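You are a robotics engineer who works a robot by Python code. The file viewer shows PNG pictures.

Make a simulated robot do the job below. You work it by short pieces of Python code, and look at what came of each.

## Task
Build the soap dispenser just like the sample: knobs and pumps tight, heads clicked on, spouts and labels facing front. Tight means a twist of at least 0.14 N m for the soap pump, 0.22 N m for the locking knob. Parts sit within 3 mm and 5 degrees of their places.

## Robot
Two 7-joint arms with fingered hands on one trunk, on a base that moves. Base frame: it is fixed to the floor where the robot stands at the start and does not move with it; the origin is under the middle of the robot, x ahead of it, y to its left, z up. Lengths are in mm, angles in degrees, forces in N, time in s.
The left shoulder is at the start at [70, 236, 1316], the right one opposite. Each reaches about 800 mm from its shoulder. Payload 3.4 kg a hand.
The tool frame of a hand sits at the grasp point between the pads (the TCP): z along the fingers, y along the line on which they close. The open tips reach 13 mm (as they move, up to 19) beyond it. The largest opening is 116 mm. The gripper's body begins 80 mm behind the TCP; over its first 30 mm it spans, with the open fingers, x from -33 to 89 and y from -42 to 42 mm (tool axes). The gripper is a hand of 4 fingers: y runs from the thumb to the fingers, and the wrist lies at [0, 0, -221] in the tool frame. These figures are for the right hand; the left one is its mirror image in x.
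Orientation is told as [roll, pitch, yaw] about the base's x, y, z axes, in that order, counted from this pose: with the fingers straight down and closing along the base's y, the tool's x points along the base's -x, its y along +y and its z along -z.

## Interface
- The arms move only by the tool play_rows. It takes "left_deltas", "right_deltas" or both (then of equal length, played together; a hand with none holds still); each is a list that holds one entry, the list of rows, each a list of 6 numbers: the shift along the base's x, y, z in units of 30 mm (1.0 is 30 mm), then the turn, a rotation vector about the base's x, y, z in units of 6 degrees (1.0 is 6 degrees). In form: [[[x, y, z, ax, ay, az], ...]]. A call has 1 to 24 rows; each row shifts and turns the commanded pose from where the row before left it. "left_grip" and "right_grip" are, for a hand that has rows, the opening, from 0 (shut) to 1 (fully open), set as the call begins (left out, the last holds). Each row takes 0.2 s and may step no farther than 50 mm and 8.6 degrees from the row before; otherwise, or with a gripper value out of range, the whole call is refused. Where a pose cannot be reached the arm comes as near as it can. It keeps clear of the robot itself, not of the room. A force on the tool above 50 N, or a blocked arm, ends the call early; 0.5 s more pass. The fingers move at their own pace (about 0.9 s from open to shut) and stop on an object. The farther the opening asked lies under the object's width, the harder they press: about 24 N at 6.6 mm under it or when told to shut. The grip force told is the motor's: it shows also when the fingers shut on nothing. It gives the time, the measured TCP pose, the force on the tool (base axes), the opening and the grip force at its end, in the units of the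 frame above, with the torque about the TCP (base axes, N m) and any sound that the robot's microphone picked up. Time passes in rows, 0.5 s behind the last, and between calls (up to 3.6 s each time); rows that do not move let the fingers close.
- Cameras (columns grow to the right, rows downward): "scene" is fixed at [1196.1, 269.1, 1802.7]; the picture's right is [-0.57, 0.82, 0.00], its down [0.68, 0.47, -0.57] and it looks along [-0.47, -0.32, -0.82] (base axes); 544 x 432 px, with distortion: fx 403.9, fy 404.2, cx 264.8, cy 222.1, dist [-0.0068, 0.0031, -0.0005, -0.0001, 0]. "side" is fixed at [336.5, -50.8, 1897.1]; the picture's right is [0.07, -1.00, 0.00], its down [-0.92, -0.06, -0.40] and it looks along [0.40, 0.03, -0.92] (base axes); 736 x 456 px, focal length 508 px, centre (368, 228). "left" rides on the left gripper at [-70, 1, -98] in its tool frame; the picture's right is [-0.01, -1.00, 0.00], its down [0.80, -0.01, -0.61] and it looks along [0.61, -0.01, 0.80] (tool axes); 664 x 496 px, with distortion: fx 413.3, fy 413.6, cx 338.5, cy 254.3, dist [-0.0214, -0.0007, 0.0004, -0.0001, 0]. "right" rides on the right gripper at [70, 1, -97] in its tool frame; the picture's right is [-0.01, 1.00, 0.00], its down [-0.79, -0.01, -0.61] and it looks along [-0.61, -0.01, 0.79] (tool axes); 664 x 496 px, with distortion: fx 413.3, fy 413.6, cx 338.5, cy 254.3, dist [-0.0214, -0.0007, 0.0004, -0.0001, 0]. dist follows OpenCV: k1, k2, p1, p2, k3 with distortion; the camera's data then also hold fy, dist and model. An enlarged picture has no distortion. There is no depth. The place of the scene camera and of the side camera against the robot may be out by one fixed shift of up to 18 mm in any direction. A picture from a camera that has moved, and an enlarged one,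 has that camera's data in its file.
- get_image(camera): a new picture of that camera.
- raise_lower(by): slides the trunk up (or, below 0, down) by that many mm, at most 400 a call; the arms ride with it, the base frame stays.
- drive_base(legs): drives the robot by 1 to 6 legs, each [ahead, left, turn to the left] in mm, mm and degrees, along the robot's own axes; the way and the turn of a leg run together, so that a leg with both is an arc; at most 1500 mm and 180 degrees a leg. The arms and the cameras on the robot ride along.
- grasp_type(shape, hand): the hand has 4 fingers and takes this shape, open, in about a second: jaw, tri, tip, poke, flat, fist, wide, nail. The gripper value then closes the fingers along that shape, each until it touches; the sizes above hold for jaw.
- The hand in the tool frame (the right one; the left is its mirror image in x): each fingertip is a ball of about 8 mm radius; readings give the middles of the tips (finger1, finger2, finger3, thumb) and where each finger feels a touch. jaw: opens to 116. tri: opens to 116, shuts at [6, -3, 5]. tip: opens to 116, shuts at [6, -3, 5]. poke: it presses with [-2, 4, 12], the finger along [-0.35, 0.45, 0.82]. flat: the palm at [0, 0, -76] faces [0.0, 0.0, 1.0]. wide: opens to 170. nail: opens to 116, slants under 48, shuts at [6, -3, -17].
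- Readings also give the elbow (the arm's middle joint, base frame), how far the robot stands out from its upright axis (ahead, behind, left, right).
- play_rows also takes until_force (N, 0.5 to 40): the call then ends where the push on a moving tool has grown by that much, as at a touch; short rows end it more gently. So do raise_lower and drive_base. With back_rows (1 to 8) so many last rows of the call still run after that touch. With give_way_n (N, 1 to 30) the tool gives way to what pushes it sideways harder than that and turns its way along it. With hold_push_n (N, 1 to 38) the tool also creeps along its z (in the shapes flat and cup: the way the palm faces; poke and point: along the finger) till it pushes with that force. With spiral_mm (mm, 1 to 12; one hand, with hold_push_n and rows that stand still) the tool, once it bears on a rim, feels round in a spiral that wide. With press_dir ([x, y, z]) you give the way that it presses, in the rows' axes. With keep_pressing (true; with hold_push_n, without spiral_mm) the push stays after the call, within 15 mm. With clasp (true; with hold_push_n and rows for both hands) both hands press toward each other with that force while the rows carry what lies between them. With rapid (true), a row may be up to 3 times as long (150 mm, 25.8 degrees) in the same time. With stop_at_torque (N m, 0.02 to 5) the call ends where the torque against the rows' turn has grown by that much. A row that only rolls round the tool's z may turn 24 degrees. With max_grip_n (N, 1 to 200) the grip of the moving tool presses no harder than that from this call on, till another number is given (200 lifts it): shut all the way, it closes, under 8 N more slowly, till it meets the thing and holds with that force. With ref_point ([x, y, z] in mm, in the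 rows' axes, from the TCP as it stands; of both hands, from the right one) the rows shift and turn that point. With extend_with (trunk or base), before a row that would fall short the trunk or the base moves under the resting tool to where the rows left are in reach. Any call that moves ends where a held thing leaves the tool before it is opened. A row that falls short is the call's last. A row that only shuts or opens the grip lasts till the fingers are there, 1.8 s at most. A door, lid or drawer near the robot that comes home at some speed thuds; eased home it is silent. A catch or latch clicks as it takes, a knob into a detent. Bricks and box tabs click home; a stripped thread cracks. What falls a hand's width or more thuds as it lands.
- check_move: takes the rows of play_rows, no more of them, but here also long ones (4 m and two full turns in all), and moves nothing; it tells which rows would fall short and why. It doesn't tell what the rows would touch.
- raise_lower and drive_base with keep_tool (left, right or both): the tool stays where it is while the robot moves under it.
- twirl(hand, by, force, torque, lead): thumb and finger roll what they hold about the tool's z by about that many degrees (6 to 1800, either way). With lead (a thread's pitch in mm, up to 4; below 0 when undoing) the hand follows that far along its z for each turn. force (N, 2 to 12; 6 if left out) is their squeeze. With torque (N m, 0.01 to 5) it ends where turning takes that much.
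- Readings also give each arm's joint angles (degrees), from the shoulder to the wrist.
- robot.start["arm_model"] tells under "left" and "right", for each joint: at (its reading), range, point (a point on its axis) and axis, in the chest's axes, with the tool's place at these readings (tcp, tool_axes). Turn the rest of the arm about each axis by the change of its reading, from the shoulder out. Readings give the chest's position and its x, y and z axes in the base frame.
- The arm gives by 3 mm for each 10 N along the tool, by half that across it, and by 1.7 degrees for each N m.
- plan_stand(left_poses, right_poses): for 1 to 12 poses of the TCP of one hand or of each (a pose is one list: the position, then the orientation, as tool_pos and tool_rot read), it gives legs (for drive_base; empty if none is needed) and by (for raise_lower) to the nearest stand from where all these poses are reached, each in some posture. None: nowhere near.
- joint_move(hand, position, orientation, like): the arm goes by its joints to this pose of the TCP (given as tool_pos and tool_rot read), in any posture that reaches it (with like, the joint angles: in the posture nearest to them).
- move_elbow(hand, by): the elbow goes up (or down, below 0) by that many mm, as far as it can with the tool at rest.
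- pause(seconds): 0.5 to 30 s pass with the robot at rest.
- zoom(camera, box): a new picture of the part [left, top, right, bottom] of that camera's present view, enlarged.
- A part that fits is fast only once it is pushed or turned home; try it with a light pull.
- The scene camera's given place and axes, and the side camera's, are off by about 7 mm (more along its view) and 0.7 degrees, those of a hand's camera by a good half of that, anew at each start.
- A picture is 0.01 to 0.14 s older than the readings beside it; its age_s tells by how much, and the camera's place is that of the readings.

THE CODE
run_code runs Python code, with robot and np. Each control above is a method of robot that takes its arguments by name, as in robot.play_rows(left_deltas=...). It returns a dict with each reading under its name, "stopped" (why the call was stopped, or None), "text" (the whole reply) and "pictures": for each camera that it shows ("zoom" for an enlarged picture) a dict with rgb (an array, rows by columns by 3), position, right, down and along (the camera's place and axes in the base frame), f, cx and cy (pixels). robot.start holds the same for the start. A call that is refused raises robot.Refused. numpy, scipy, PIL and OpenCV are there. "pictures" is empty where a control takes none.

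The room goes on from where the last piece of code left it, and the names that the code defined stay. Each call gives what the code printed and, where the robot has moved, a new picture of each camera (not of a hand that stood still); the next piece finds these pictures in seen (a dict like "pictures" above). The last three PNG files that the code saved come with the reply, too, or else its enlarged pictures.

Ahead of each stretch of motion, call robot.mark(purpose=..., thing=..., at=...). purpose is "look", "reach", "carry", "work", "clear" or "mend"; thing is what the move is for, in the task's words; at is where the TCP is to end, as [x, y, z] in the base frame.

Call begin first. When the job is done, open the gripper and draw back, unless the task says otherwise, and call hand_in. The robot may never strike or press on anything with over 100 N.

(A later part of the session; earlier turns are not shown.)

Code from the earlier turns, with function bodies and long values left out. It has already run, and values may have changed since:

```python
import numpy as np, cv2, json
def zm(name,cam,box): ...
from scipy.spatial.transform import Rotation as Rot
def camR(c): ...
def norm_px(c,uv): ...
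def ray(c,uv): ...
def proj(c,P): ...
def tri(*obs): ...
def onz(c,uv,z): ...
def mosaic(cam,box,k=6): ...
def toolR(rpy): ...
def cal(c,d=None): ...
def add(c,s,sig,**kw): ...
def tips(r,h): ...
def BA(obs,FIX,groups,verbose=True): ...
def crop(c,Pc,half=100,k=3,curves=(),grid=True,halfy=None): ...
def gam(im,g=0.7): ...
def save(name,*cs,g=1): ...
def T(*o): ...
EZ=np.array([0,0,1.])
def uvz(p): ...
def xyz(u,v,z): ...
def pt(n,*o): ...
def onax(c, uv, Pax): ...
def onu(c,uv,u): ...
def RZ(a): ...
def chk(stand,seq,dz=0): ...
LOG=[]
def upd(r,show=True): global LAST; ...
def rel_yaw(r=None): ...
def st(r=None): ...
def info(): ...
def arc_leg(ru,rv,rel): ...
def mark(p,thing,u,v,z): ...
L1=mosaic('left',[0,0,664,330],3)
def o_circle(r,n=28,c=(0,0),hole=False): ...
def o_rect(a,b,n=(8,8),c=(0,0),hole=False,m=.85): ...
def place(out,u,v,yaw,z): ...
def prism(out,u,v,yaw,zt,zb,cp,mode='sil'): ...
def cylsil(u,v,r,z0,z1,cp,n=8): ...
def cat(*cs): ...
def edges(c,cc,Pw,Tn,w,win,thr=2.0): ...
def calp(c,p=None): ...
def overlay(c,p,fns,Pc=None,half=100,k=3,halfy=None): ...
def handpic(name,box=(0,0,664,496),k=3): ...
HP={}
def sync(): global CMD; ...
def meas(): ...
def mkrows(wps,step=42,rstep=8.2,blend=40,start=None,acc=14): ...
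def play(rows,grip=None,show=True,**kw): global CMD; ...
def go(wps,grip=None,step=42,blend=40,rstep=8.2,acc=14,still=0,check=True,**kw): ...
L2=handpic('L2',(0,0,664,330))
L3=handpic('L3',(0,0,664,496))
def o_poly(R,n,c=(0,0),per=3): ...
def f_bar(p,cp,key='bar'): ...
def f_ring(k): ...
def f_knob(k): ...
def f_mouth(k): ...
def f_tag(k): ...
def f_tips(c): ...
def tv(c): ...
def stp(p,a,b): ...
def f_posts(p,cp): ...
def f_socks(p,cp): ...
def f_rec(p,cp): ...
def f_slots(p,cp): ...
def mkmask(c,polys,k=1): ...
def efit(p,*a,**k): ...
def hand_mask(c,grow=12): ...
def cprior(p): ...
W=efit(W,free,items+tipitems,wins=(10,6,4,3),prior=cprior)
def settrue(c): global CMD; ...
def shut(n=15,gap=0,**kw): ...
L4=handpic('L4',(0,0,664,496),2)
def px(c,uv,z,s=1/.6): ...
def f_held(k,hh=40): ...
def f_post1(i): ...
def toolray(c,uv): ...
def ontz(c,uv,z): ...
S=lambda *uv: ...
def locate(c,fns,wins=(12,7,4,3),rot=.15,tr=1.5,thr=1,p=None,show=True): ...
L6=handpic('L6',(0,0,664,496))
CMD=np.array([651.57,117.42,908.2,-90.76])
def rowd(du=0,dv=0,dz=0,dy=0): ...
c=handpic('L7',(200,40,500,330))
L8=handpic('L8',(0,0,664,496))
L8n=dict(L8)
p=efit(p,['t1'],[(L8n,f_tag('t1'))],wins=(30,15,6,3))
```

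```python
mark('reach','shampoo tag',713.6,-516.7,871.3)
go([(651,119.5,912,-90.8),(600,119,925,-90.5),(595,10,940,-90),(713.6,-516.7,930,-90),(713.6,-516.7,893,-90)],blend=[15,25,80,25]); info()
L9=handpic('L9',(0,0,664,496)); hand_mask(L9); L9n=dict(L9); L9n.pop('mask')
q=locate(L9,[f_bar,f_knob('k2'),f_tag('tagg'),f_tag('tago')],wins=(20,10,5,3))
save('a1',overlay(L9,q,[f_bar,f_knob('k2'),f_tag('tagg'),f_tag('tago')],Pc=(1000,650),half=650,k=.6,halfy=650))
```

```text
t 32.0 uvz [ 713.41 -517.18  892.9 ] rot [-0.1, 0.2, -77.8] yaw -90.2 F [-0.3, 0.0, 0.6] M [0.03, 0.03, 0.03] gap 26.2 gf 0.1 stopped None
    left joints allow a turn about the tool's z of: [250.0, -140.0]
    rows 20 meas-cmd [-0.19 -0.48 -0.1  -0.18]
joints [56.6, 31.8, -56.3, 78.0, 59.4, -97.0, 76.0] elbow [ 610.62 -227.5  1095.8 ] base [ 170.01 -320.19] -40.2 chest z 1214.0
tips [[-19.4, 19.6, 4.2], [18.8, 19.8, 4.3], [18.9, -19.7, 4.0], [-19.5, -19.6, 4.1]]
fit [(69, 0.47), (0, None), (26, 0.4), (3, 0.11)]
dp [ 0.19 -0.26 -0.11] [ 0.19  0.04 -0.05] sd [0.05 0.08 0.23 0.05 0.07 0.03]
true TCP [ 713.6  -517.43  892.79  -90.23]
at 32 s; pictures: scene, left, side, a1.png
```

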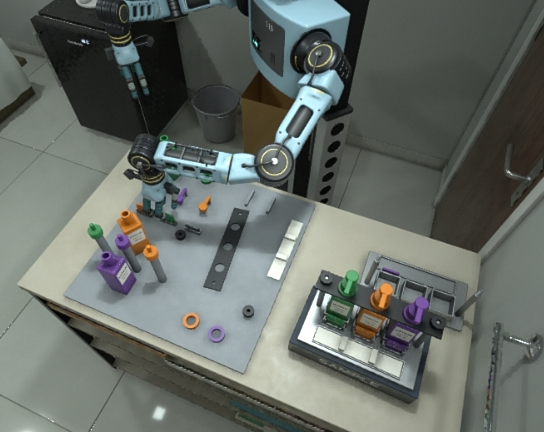

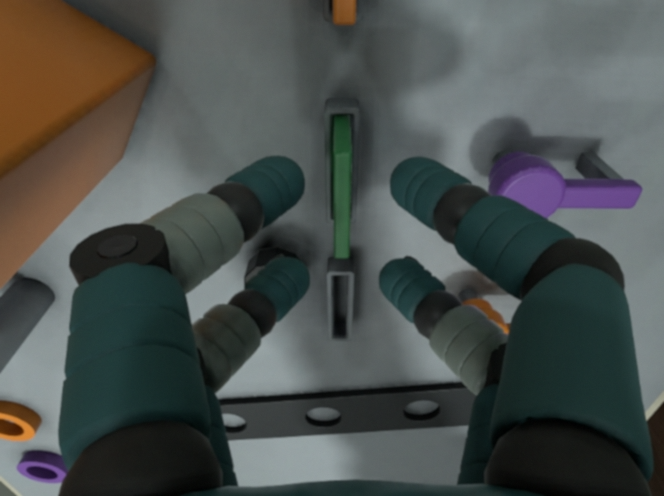

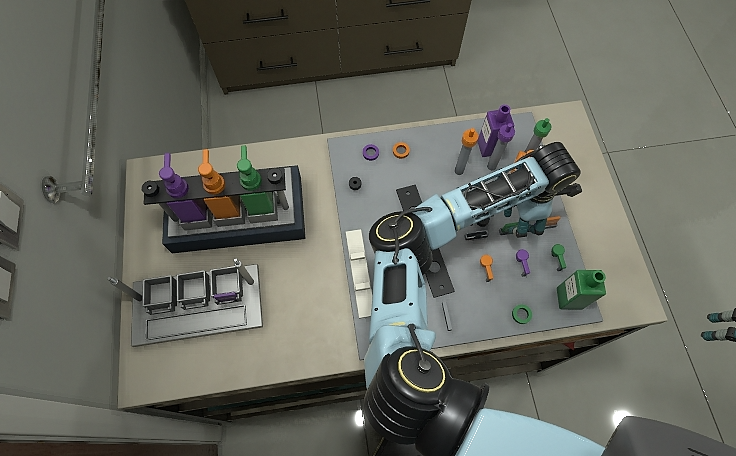

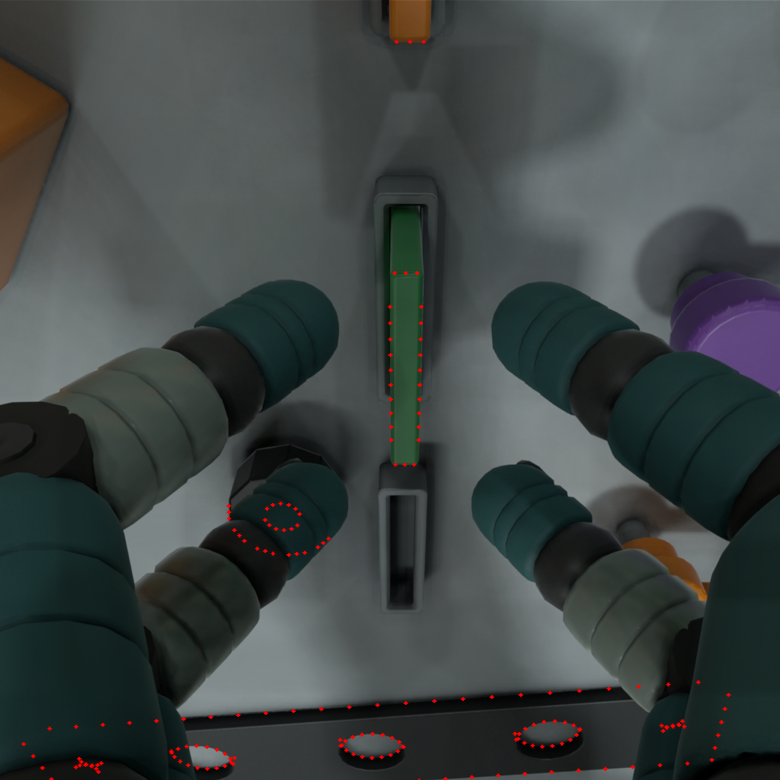

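```python
go([(714.3,-516.7,884,-90.2),(714.3,-516.7,871.0,-90.2)],step=12,acc=7,blend=5)
r=shut(15); assert r['left_finger_gap']>1.5
mark('carry','shampoo tag',650.8,258.8,877.5)
go([(714.3,-516.7,925,-90.2),(598,10,945,-90.5),(600,258.8,935,-90.8),(648.6,258.8,912,-90.8),(648.6,258.8,903,-90.8)],blend=[25,90,40,6]); info()
def corner(name):
    c=handpic(name,(290,85,400,165),6); d=mosaic('left',[290,200,400,282],6)
    save(name,crop(c,(330,200),150,2.5,halfy=140),crop(d,(330,200),150,2.5,halfy=140),g=.7)
corner('c1')
```

```text
t 33.1 uvz [ 714.11 -517.23  870.7 ] rot [-0.1, 0.2, -77.8] yaw -90.2 F [-0.2, 0.1, 0.3] M [0.02, 0.04, 0.02] gap 26.2 gf 0.1 stopped None
    left joints allow a turn about the tool's z of: [250.0, -140.0]
    rows 3 meas-cmd [-0.19 -0.53 -0.3   0.02]
t 34.7 uvz [ 714.09 -517.33  870.6 ] rot [-0.1, 0.2, -77.8] yaw -90.2 F [0.0, 0.7, -0.5] M [-0.02, 0.02, 0.0] gap 5.9 gf 14.9 stopped None
    left_mean force: [0.23, -0.01, 0.18] | left_touch: [[-18.9, 3.0, 4.3], [19.6, 2.8, 4.2], [18.6, -3.5, 3.9], [-19.1, -3.2, 2.9]] | left joints allow a turn about the tool's z of: [250.0, -140.0]
    tips [[-19.1, 7.9, 4.1], [20.0, 7.6, 4.7], [18.0, -8.2, 3.7], [-19.4, -8.0, 3.1]]
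t 40.8 uvz [647.68 258.96 902.4 ] rot [-0.3, 0.2, -78.1] yaw -90.5 F [-0.2, 0.1, -0.8] M [-0.02, -0.01, -0.03] gap 5.8 gf 14.6 stopped None
    left_touch: [[-19.2, 2.9, 3.9], [19.3, 3.3, 4.4], [18.7, -2.5, 3.9], [-18.9, -3.1, 2.8]] | left joints allow a turn about the tool's z of: [140.0, -220.0]
    rows 24 meas-cmd [-0.92  0.16 -0.6   0.32]
joints [68.6, 123.2, -113.9, 59.6, 124.4, -62.3, -35.3] elbow [ 435.12   80.69 1251.  ] base [ 170.01 -320.19] -40.2 chest z 1215.6
tips [[-19.1, 7.9, 4.1], [20.0, 7.6, 4.7], [18.0, -8.2, 3.7], [-19.4, -8.0, 3.1]]
at 41 s; pictures: scene, left, side, c1.png
```

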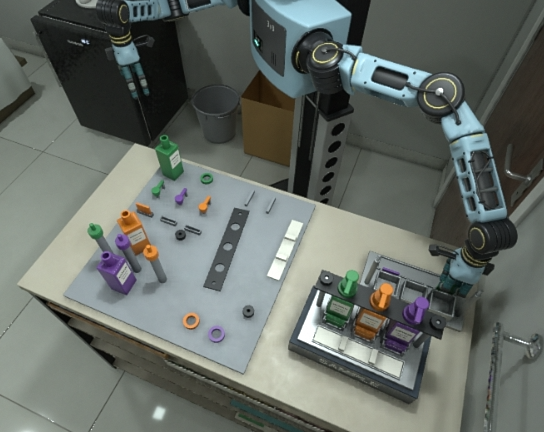

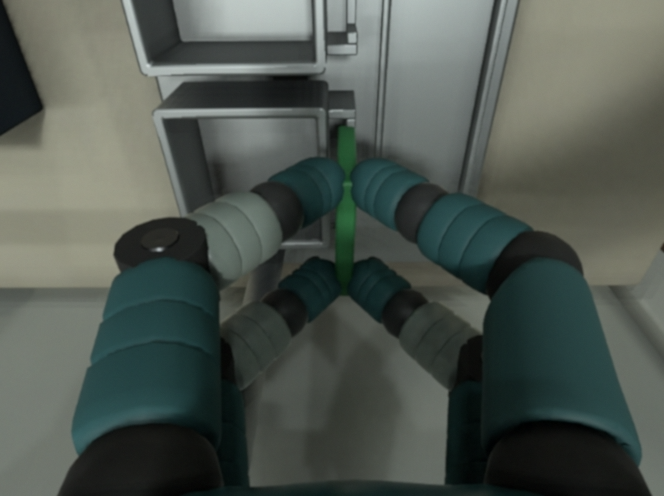

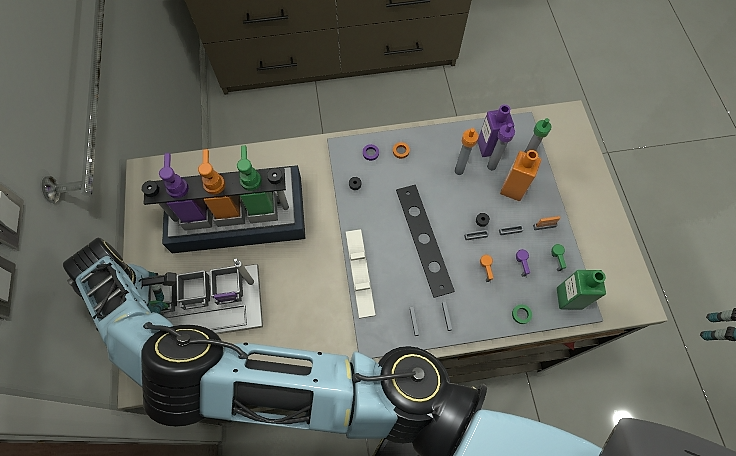

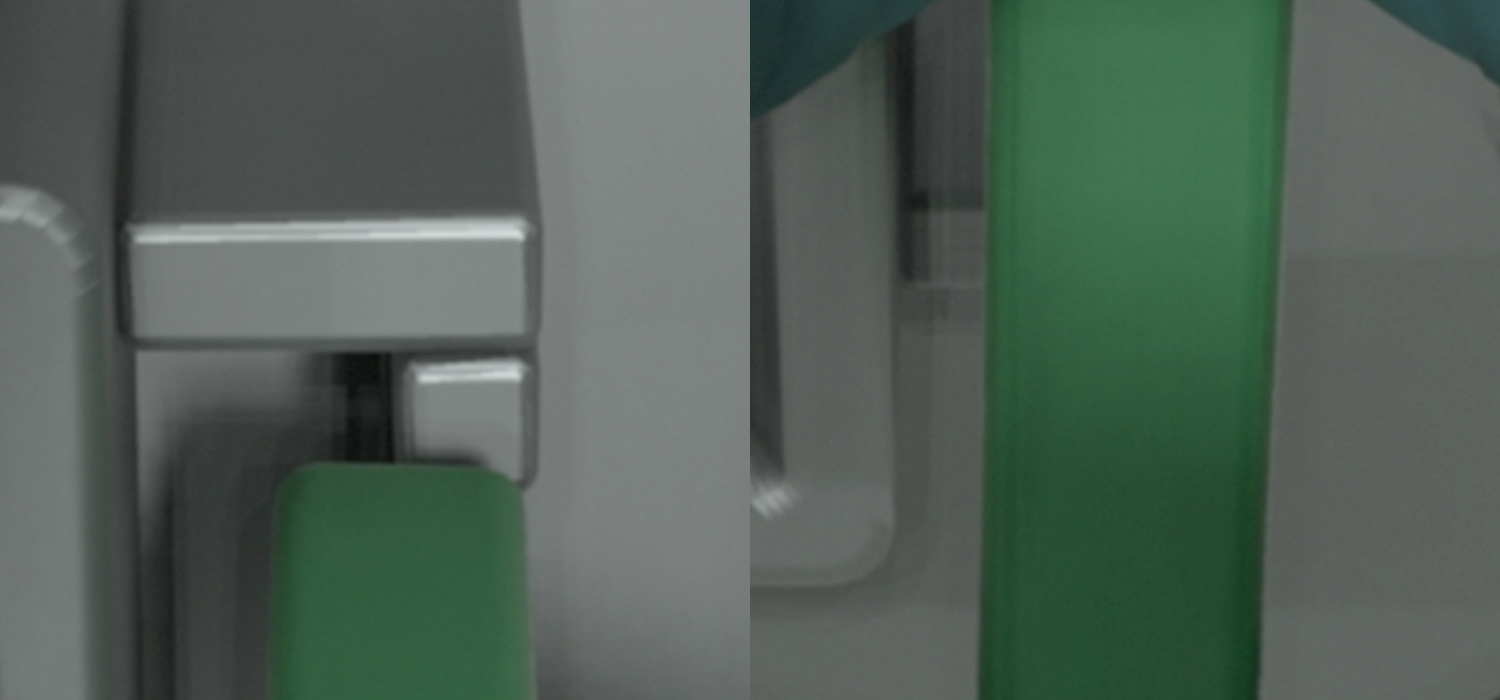

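```python
def tagmeas(name,vs):
    c=handpic(name,(0,0,664,496)); hand_mask(c); cn=dict(c); cn.pop('mask')
    q=locate(c,[f_socks,f_rec,f_slots]); cn['dp']=c['dp']
    def ft(p,cp):
        u,v,yaw,z,ub=p['th']
        a=prism(o_rect(2.95,21.9,(3,14),m=.5),u,v,yaw,z,z-42,cp,'top'); a[2][:6]=a[2][:6]*0; a[2][:3]=1
        Pb,Nb=place((np.c_[np.linspace(-1.5,1.5,4),np.full(4,-21.8)],np.tile([0,-1.],(4,1))),ub,v,yaw,z-41.8)
        e=np.vstack([place((np.array([[s*2.9,-21.6]]),np.array([[s,0.]])),ub+(u-ub)*h/42,v,yaw,z-42+h)[0] for s in (-1,1) for h in (3,6,9,12,15)])
        return cat(a,(Pb,np.cross(EZ,Nb),np.ones(4)),(e,np.tile(EZ,(10,1)),np.ones(10)))
    p=dict(W); p['th']=np.array([CMD[0]-1,CMD[1],CMD[3]+91,CMD[2]-.8,CMD[0]-1]); p0=p['th'].copy()
    p=efit(p,['th'],[(cn,ft)],wins=(16,8,4,3),prior=lambda p:[(p['th']-p0)/[3,3,3,1,3]],thr=1); print('tag u,v,yaw,top,u bottom',p['th'],' slot',649.8,vs)
    save(name,overlay(cn,p,[ft,f_slots,f_socks],Pc=(1030,600),half=300,k=1,halfy=350)); return p['th']
th=tagmeas('L10',258.8)
```

```text
fit [(22, 0.39), (12, 0.05), (13, 0.71)]
dp [ 1.1   0.51 -1.47] [ 0.16 -0.   -0.05] sd [0.13 0.12 0.16 0.11 0.09 0.07]
true TCP [648.78 259.47 900.93 -90.53]
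fit [(26, 0.25)]
tag u,v,yaw,top,u bottom [647.29 259.46  -0.93 901.59 648.39]  slot 649.8 258.8
at 41 s; pictures: L10.png
```

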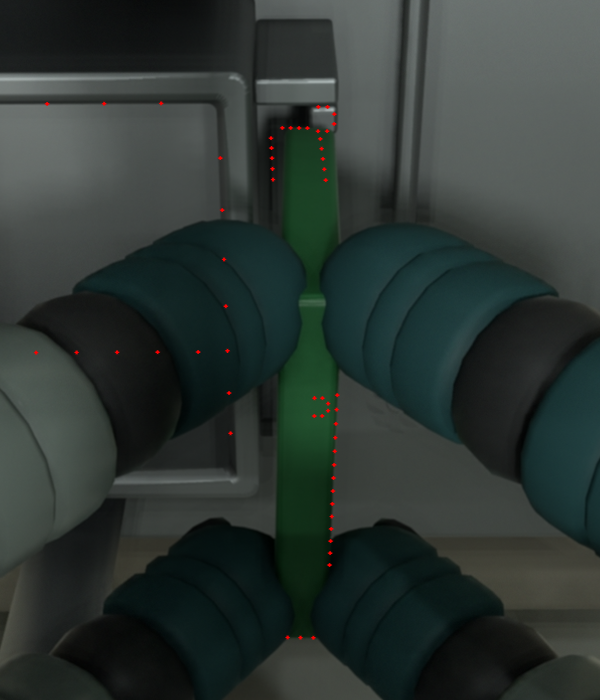

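```python
r=play([rowd(1.9,-.4,0,.5),rowd(1.0,-.25,-.3,.4),rowd(0,0,-.7),rowd(dz=-1.5),rowd(dz=-2.5)]+[rowd(dz=-4.5)]*3+[rowd(dz=-3.5),rowd(dz=-2)],until_force=5)
corner('c2')
```

```text
t 42.8 uvz [650.08 257.31 896.9 ] rot [0.0, 0.2, -77.4] yaw -89.8 F [0.1, -0.8, 1.8] M [-0.04, 0.01, 0.0] gap 6.3 gf 15.2 stopped stopped in row 8 (left hand): the force on the tool changed by as much as was asked; the commanded pose now lies on the row's line, as far along as the tool got
    left_touch: [[-18.2, 3.4, 3.2], [20.1, 3.2, 3.9], [17.8, -2.6, 4.7], [-18.6, -2.5, 2.6]] | left joints allow a turn about the tool's z of: [140.0, -220.0] | stopped in row 8 (left hand): the force on the tool changed by as much as was asked; the commanded pose now lies on the row's line, as far along as the tool got
at 43 s; pictures: scene, left, side, c2.png
```

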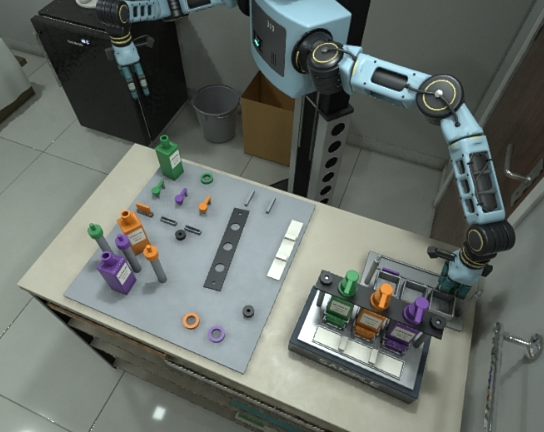

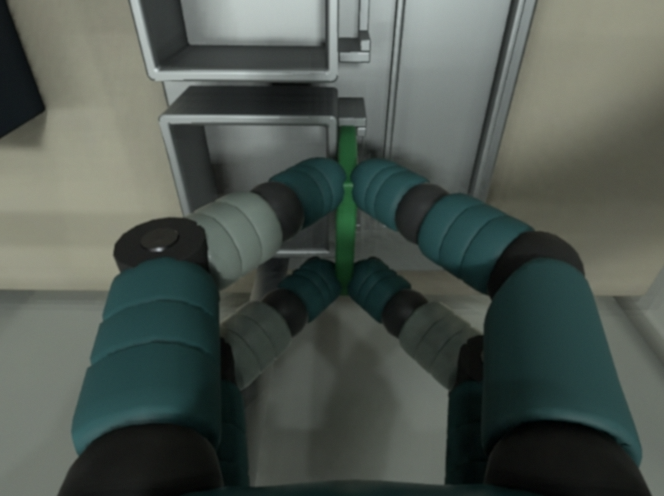

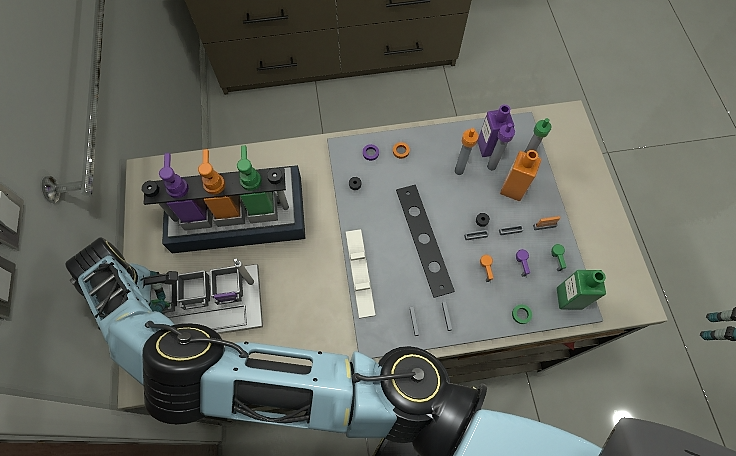

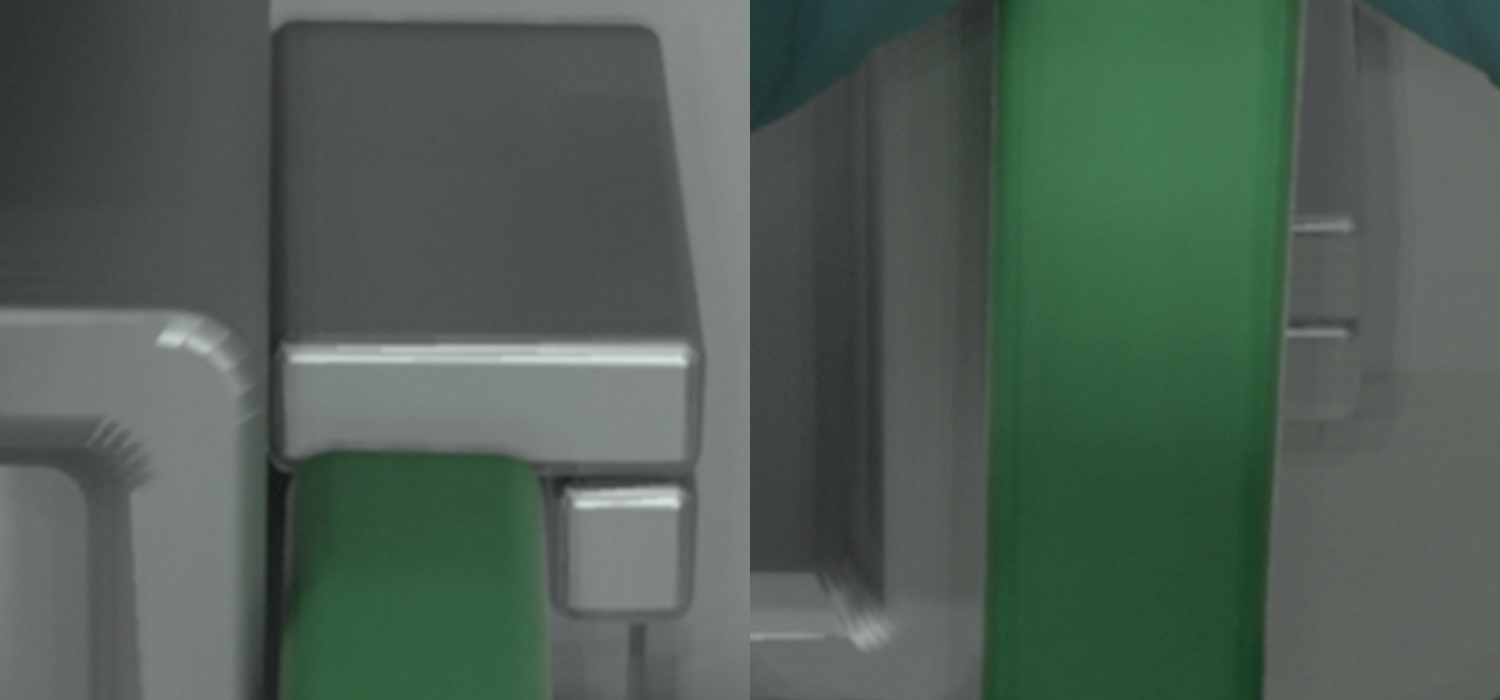

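```python
r=play([rowd(0.0,0.4)]*3+[rowd()]*7,hold_push_n=3)
if r['left_tool_pos'][2]<894:
    sync(); dz=CMD[2]-875.5; n=int(np.ceil(dz/4.5))
    r=play([rowd(dz=-dz/n)]*n,until_force=4)
corner('c1')
```

```text
t 45.2 uvz [652.14 260.13 895.1 ] rot [0.0, 0.3, -77.3] yaw -89.7 F [-0.6, -0.3, -0.3] M [0.0, -0.02, -0.01] gap 6.2 gf 15.2 stopped None
    left_mean force: [-0.24, -0.25, 1.3] | left_touch: [[-19.4, 3.1, 2.8], [18.8, 3.4, 3.6], [18.3, -3.1, 3.4], [-18.9, -2.4, 2.5]] | left joints allow a turn about the tool's z of: [140.0, -220.0]
at 45 s; pictures: scene, side, c1.png
```

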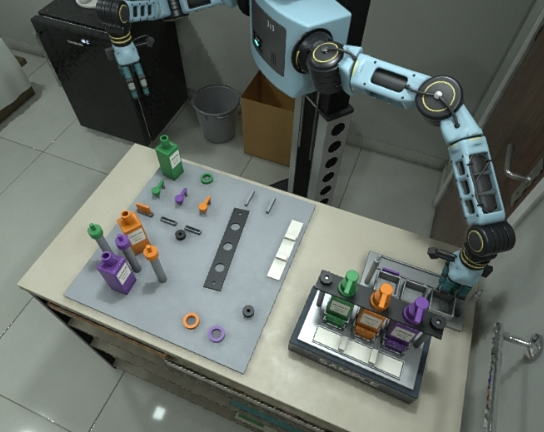

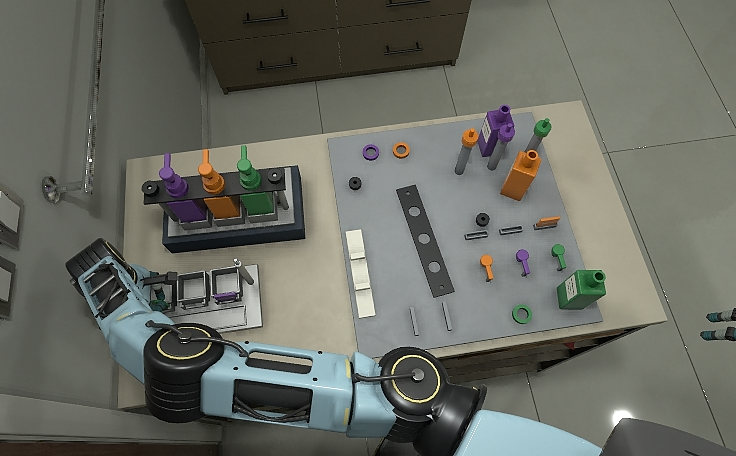

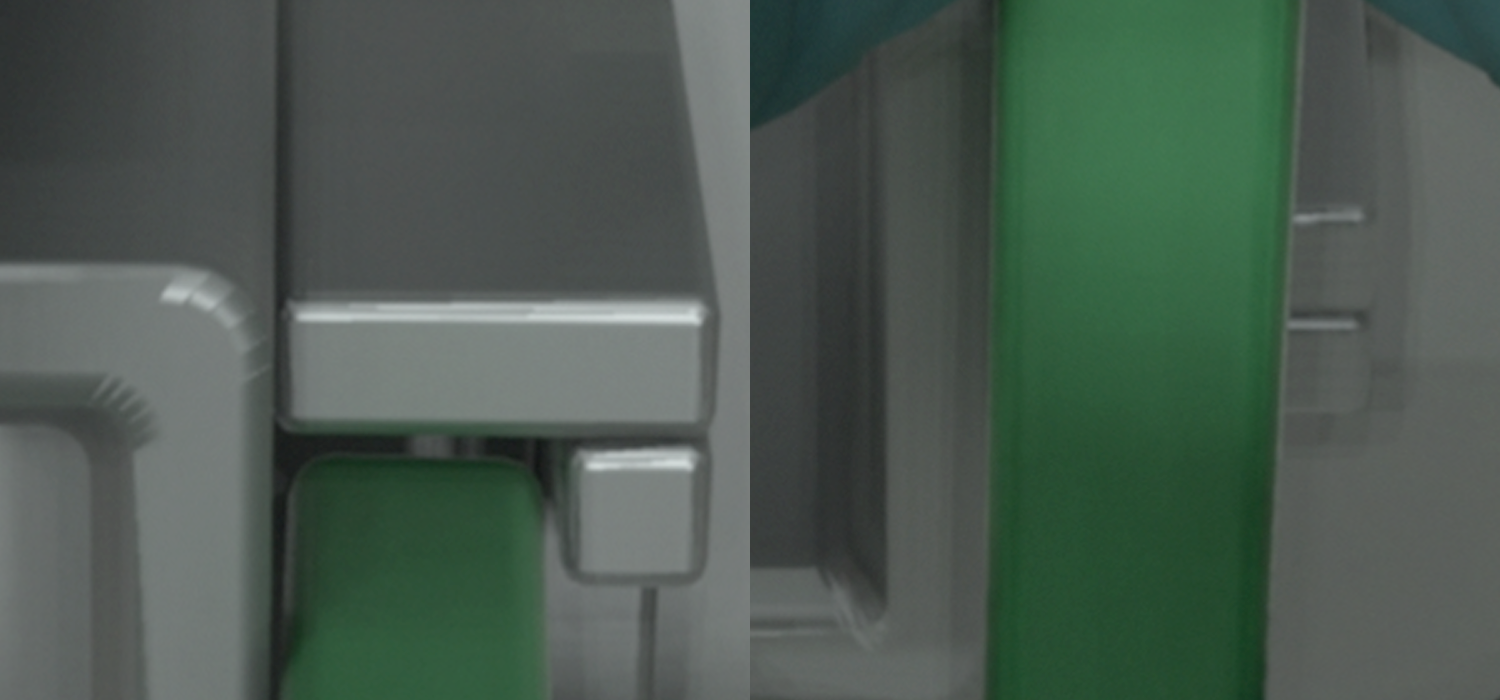

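```python
sync(); r=play([rowd(dz=-2.5),rowd(dz=-4.5),rowd(dz=-4.5),rowd(dz=-4.5),rowd(dz=-2.5)],until_force=5)
if r['left_tool_pos'][2]<880:
    mark('clear','shampoo tag',651,259,905); r=play([[0.]*6],grip=24); sync()
    c=handpic('L11',(150,0,500,330)); hand_mask(c); cn=dict(c); cn.pop('mask')
    q=locate(c,[f_socks,f_rec,f_slots]); cn['dp']=c['dp']
    p=dict(W); p['t1']=np.array([649.7,258.8,0,874.5]); p=efit(p,['t1'],[(cn,f_tag('t1'))],wins=(20,10,6,3)); print(p['t1'])
    save('a1',overlay(cn,p,[f_tag('t1'),f_slots],Pc=(580,650),half=250,k=.8,halfy=330))
```

```text
t 46.7 uvz [650.32 259.31 877.4 ] rot [0.0, 0.2, -77.3] yaw -89.7 F [-1.1, -1.5, 0.9] M [0.01, 0.01, 0.03] gap 6.1 gf 15.3 stopped None
    left_touch: [[-18.9, 2.7, 2.7], [18.3, 2.8, 4.8], [18.5, -3.5, 3.4], [-19.4, -3.2, 3.0]] | left joints allow a turn about the tool's z of: [140.0, -220.0]
t 47.7 uvz [652.62 260.03 877.4 ] rot [0.0, 0.3, -77.4] yaw -89.8 F [0.1, -0.3, 0.3] M [0.03, -0.03, -0.01] gap 25.0 gf 0.0 stopped None
    left_mean force: [-0.25, -0.9, 0.45] | left joints allow a turn about the tool's z of: [140.0, -220.0]
fit [(21, 0.27), (7, 0.24), (16, 0.48)]
dp [-0.04  0.93  0.73] [ 0.12 -0.01  0.  ] sd [0.08 0.08 0.15 0.09 0.09 0.07]
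true TCP [652.58 260.96 878.13 -89.78]
fit [(16, 0.19)]
[649.22 259.99   0.06 873.47]
at 48 s; pictures: scene, left, side, a1.png
```

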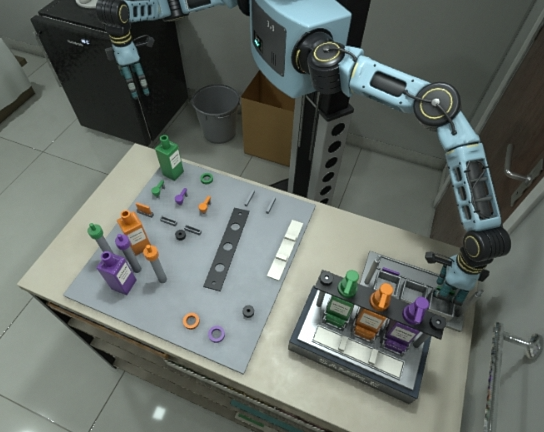

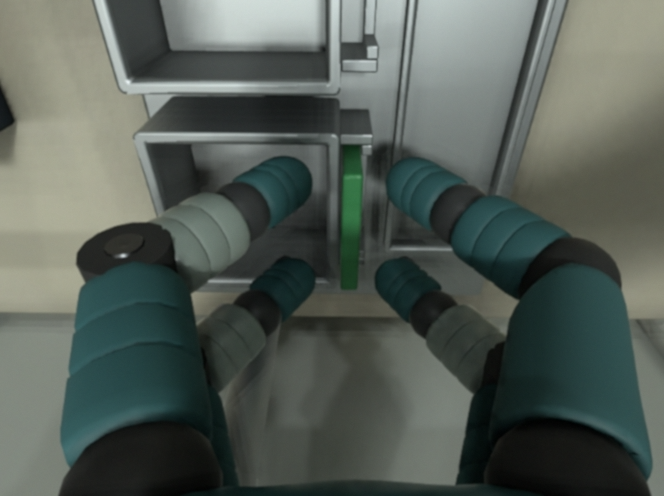

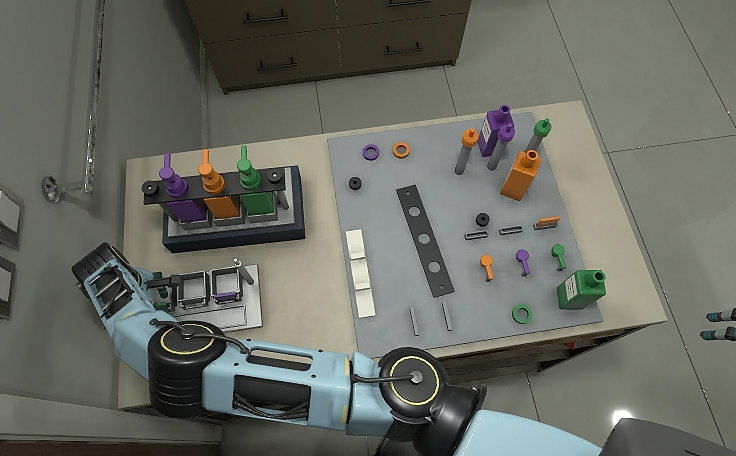

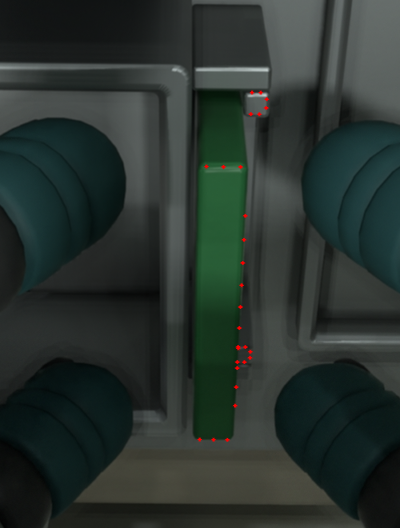

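```python
mark('reach','shower gel tag',714.2,-596.6,871.3)
go([(652,260,912,-89.8),(600,240,930,-90),(595,10,940,-90),(712,-596.6,930,-90),(713.6,-596.6,893,-90)],blend=[15,35,80,25]); info()
L12=handpic('L12',(0,0,664,496)); hand_mask(L12)
fq=[f_bar,f_knob('k2'),f_tag('tago')]
q=locate(L12,fq,wins=(20,10,5,3))
save('a1',overlay(L12,q,fq,Pc=(1000,750),half=500,k=.6,halfy=650))
```

```text
t 52.5 uvz [ 710.53 -600.7   892.6 ] rot [0.1, 0.2, -77.4] yaw -89.8 F [-0.8, 0.0, -0.5] M [-0.01, 0.02, 0.0] gap 25.4 gf 0.0 stopped None
    left joints allow a turn about the tool's z of: [240.0, -110.0]
    rows 21 meas-cmd [-3.07 -4.1  -0.4   0.22]
joints [63.6, 12.5, -55.6, 52.5, 52.6, -94.2, 71.0] elbow [ 584.14 -321.1  1109.1 ] base [ 170.01 -320.19] -40.2 chest z 1216.7
tips [[-18.7, 19.4, 4.7], [20.1, 21.2, 4.1], [19.2, -19.4, 3.9], [-18.8, -19.9, 4.1]]
fit [(72, 0.86), (31, 0.32), (26, 0.58)]
dp [0.13 1.06 1.56] [0.23 0.01 0.03] sd [0.08 0.22 0.34 0.06 0.06 0.03]
true TCP [ 710.67 -599.64  894.16  -89.75]
at 53 s; pictures: scene, left, side, a1.png
```

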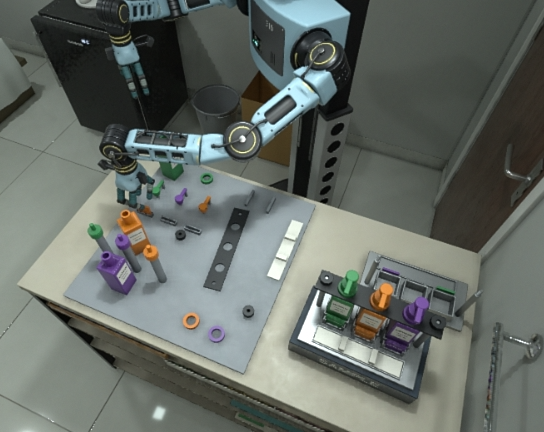

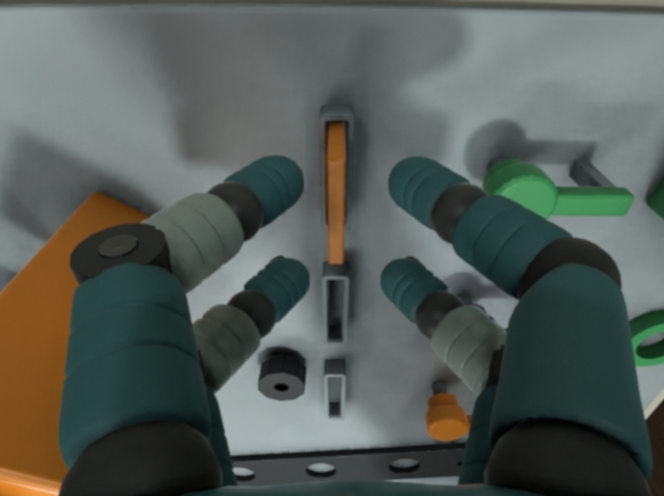

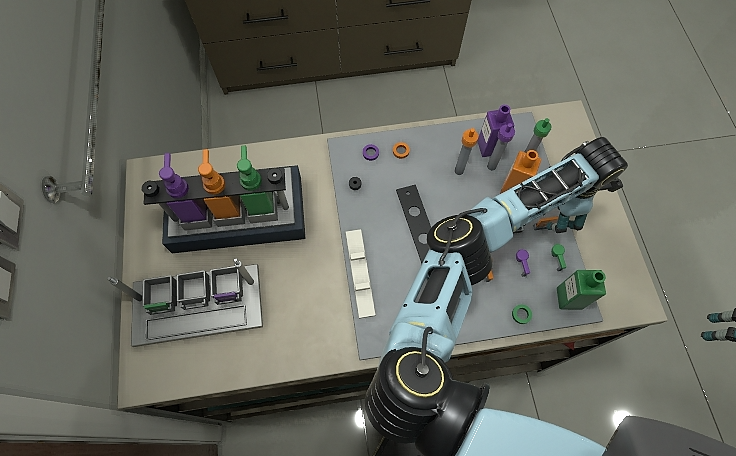

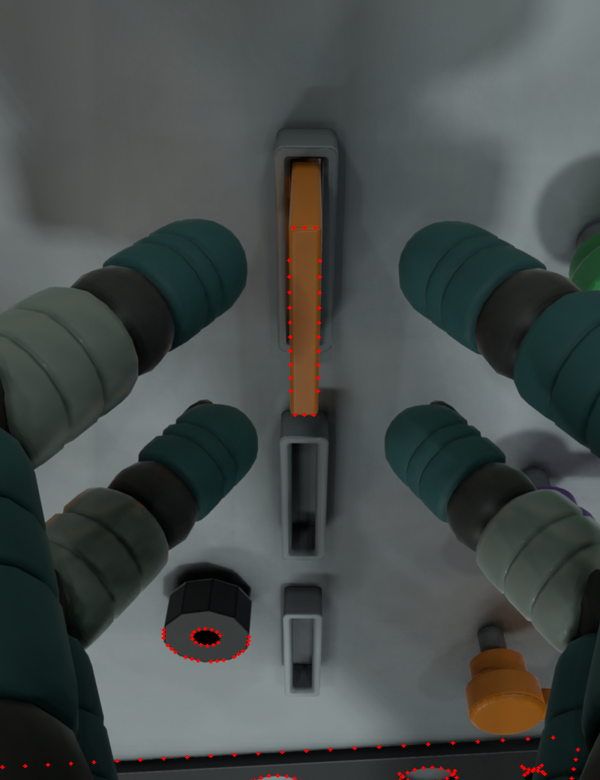

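```python
go([(714.3,-596.6,884,-89.75),(714.3,-596.6,871.3,-89.75)],step=12,acc=7,blend=5)
r=shut(15); assert r['left_finger_gap']>1.5
mark('carry','shower gel tag',650.8,188.8,877.5)
go([(713,-596.6,925,-89.8),(598,10,945,-90),(600,187.5,935,-90),(647.0,187.3,912,-90),(647.0,187.3,903,-90)],blend=[25,90,40,6]); info()
th=tagmeas('L13',188.8); corner('c2')
```

```text
t 54.4 uvz [ 715.98 -595.04  867.3 ] rot [0.2, 0.1, -77.4] yaw -89.8 F [1.0, 0.3, 0.1] M [-0.04, -0.02, 0.0] gap 25.4 gf 0.1 stopped None
    left joints allow a turn about the tool's z of: [240.0, -110.0]
    rows 3 meas-cmd [ 1.68  1.56 -4.   -0.03]
t 56.1 uvz [ 715.72 -595.29  867.2 ] rot [0.1, 0.2, -77.4] yaw -89.8 F [-0.8, -0.5, 0.1] M [-0.01, 0.02, 0.01] gap 3.3 gf 14.7 stopped None
    left_mean force: [-0.06, 0.16, 0.11] | left_touch: [[-19.4, 1.7, 3.9], [18.9, 2.9, 4.1], [20.0, -2.7, 4.2], [-19.1, -3.9, 4.1]] | left joints allow a turn about the tool's z of: [240.0, -110.0]
    tips [[-20.0, 8.1, 5.8], [18.8, 8.1, 3.7], [18.8, -9.0, 4.4], [-18.4, -9.3, 3.8]]
t 62.4 uvz [650.77 188.15 898.7 ] rot [-0.1, 0.3, -77.5] yaw -89.9 F [0.3, 0.1, -0.2] M [-0.02, 0.0, 0.0] gap 3.4 gf 14.8 stopped None
    left_touch: [[-18.2, 3.0, 4.3], [18.9, 2.5, 3.0], [18.0, -2.7, 3.8], [-18.0, -3.1, 4.3]] | left joints allow a turn about the tool's z of: [150.0, -210.0]
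    rows 24 meas-cmd [ 3.77  0.85 -4.3   0.12]
joints [58.4, 128.6, -107.3, 81.6, 120.9, -53.7, -20.2] elbow [ 418.46   74.31 1290.3 ] base [ 170.01 -320.19] -40.2 chest z 1216.4
tips [[-19.2, 7.1, 3.8], [18.8, 8.1, 3.7], [19.2, -8.5, 3.5], [-18.4, -9.3, 3.8]]
fit [(19, 0.54), (12, 0.22), (23, 0.42)]
dp [0.03 0.64 0.78] [ 0.06 -0.04 -0.02] sd [0.11 0.09 0.14 0.08 0.09 0.06]
true TCP [650.8  188.79 899.48 -89.9 ]
fit [(38, 0.62)]
tag u,v,yaw,top,u bottom [649.63 187.08   0.34 899.66 649.89]  slot 649.8 188.8
at 62 s; pictures: scene, left, side, L13.png, c2.png
```

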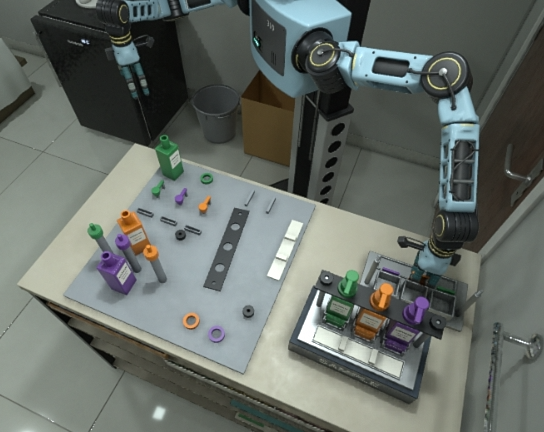

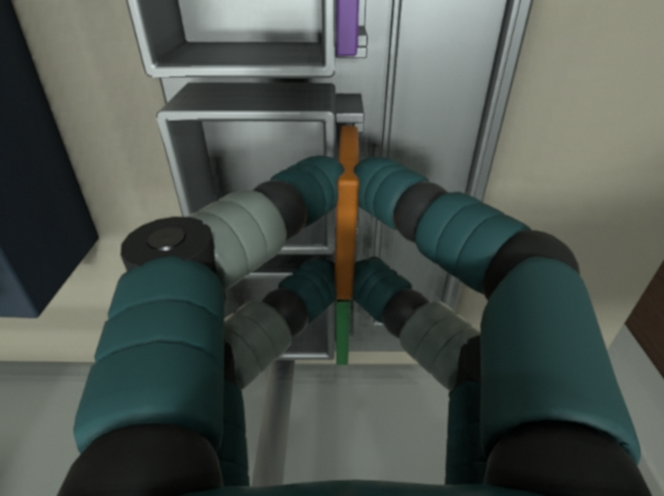

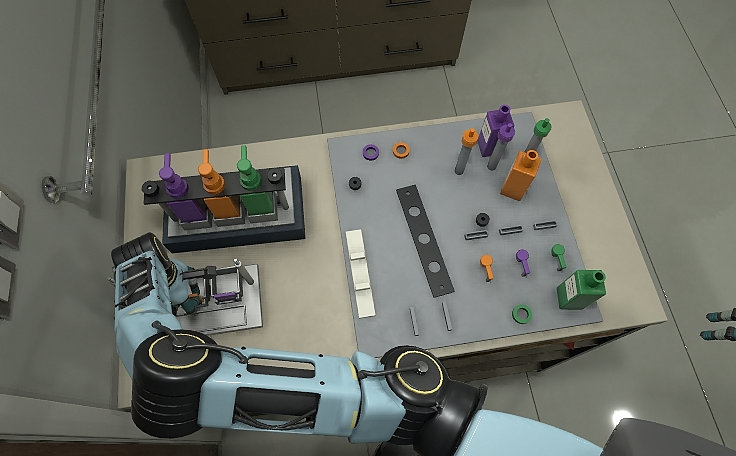

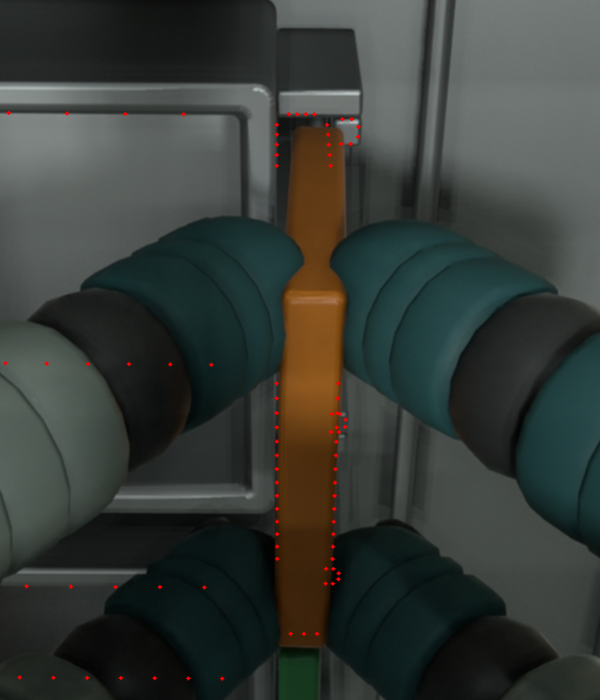

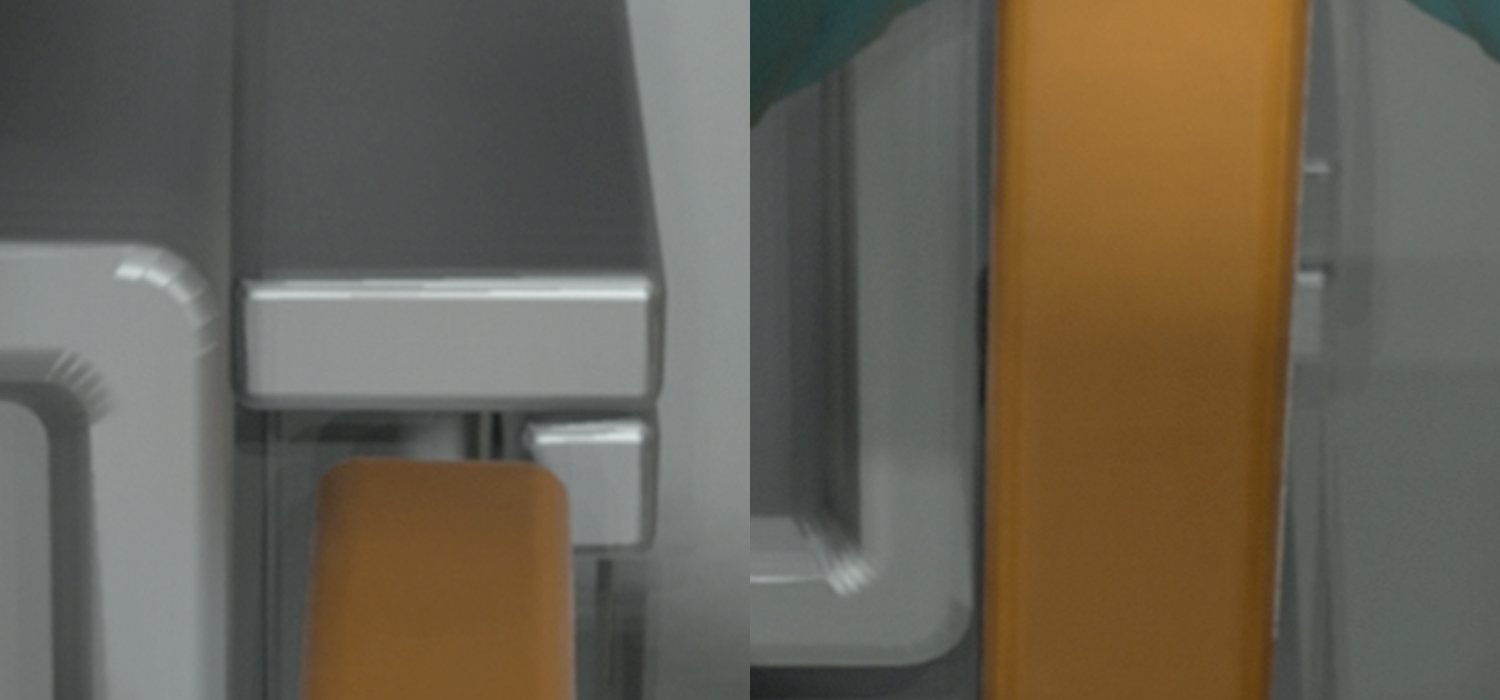

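```python
_s=robot.start; _R=toolR(_s['left_tool_rot']); _c=_s['pictures']['left']
CAMOFF=np.mean([(np.array(c['position'])-c['tcp'])@toolR(c['state']['left_tool_rot']) for c in (L1,L2,L3,L4,L6,L8)],0)
CAMROT=Rot.from_matrix([camR(c)@toolR(c['state']['left_tool_rot']) for c in (L1,L2,L3,L4,L6,L8)]).mean().as_matrix()
def pic_tool(c):
    R=Rot.from_matrix(CAMROT.T@camR(c)).as_matrix(); return np.array(c['position'])-R@CAMOFF,R
print(CAMOFF); 
for k in ('L5','L9','L10','L12','L13'): print(k,uvz(pic_tool(HP[k])[0]-HP[k]['tcp']))
def handpic(name,box=(0,0,664,496),k=3):
    c=mosaic('left',list(box),k); c['id']=name; t,R=pic_tool(c); c['tcp']=t; s=dict(LOG[-1]); s['left_tool_pos']=t
    s['left_tool_rot']=Rot.from_matrix(R@np.diag([-1.,1,-1])).as_euler('xyz',degrees=True); c['state']=s; c['dp']=np.zeros(6); HP[name]=c; return c
r=play([rowd(1.0,.8,-.5,.4),rowd(.5,.5,-1,.2)]+[rowd(dz=-1.3)]*5+[rowd(dz=-2.5),rowd(dz=-4),rowd(dz=-4),rowd(dz=-3)],until_force=5)
corner('c1')
```

```text
[-68.83   0.87 -98.45]
L5 [ 0.02 -0.95  0.96]
L9 [ 0.4  -1.22 -0.71]
L10 [-0.13 -1.54  0.17]
L12 [ 0.81 -1.29 -2.  ]
L13 [-0.04 -0.42 -1.89]
t 64.5 uvz [650.86 188.54 894.  ] rot [-0.2, 0.0, -77.1] yaw -89.5 F [0.6, 0.0, 0.6] M [0.01, 0.02, -0.02] gap 3.2 gf 14.5 stopped stopped in row 8 (left hand): the force on the tool changed by as much as was asked; the commanded pose now lies on the row's line, as far along as the tool got
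    left_touch: [[-17.6, 3.0, 4.2], [19.0, 2.7, 3.3], [18.0, -2.5, 3.7], [-19.3, -4.2, 3.9]] | left joints allow a turn about the tool's z of: [150.0, -210.0] | stopped in row 8 (left hand): the force on the tool changed by as much as was asked; the commanded pose now lies on the row's line, as far along as the tool got
at 64 s; pictures: scene, left, side, c1.png
```

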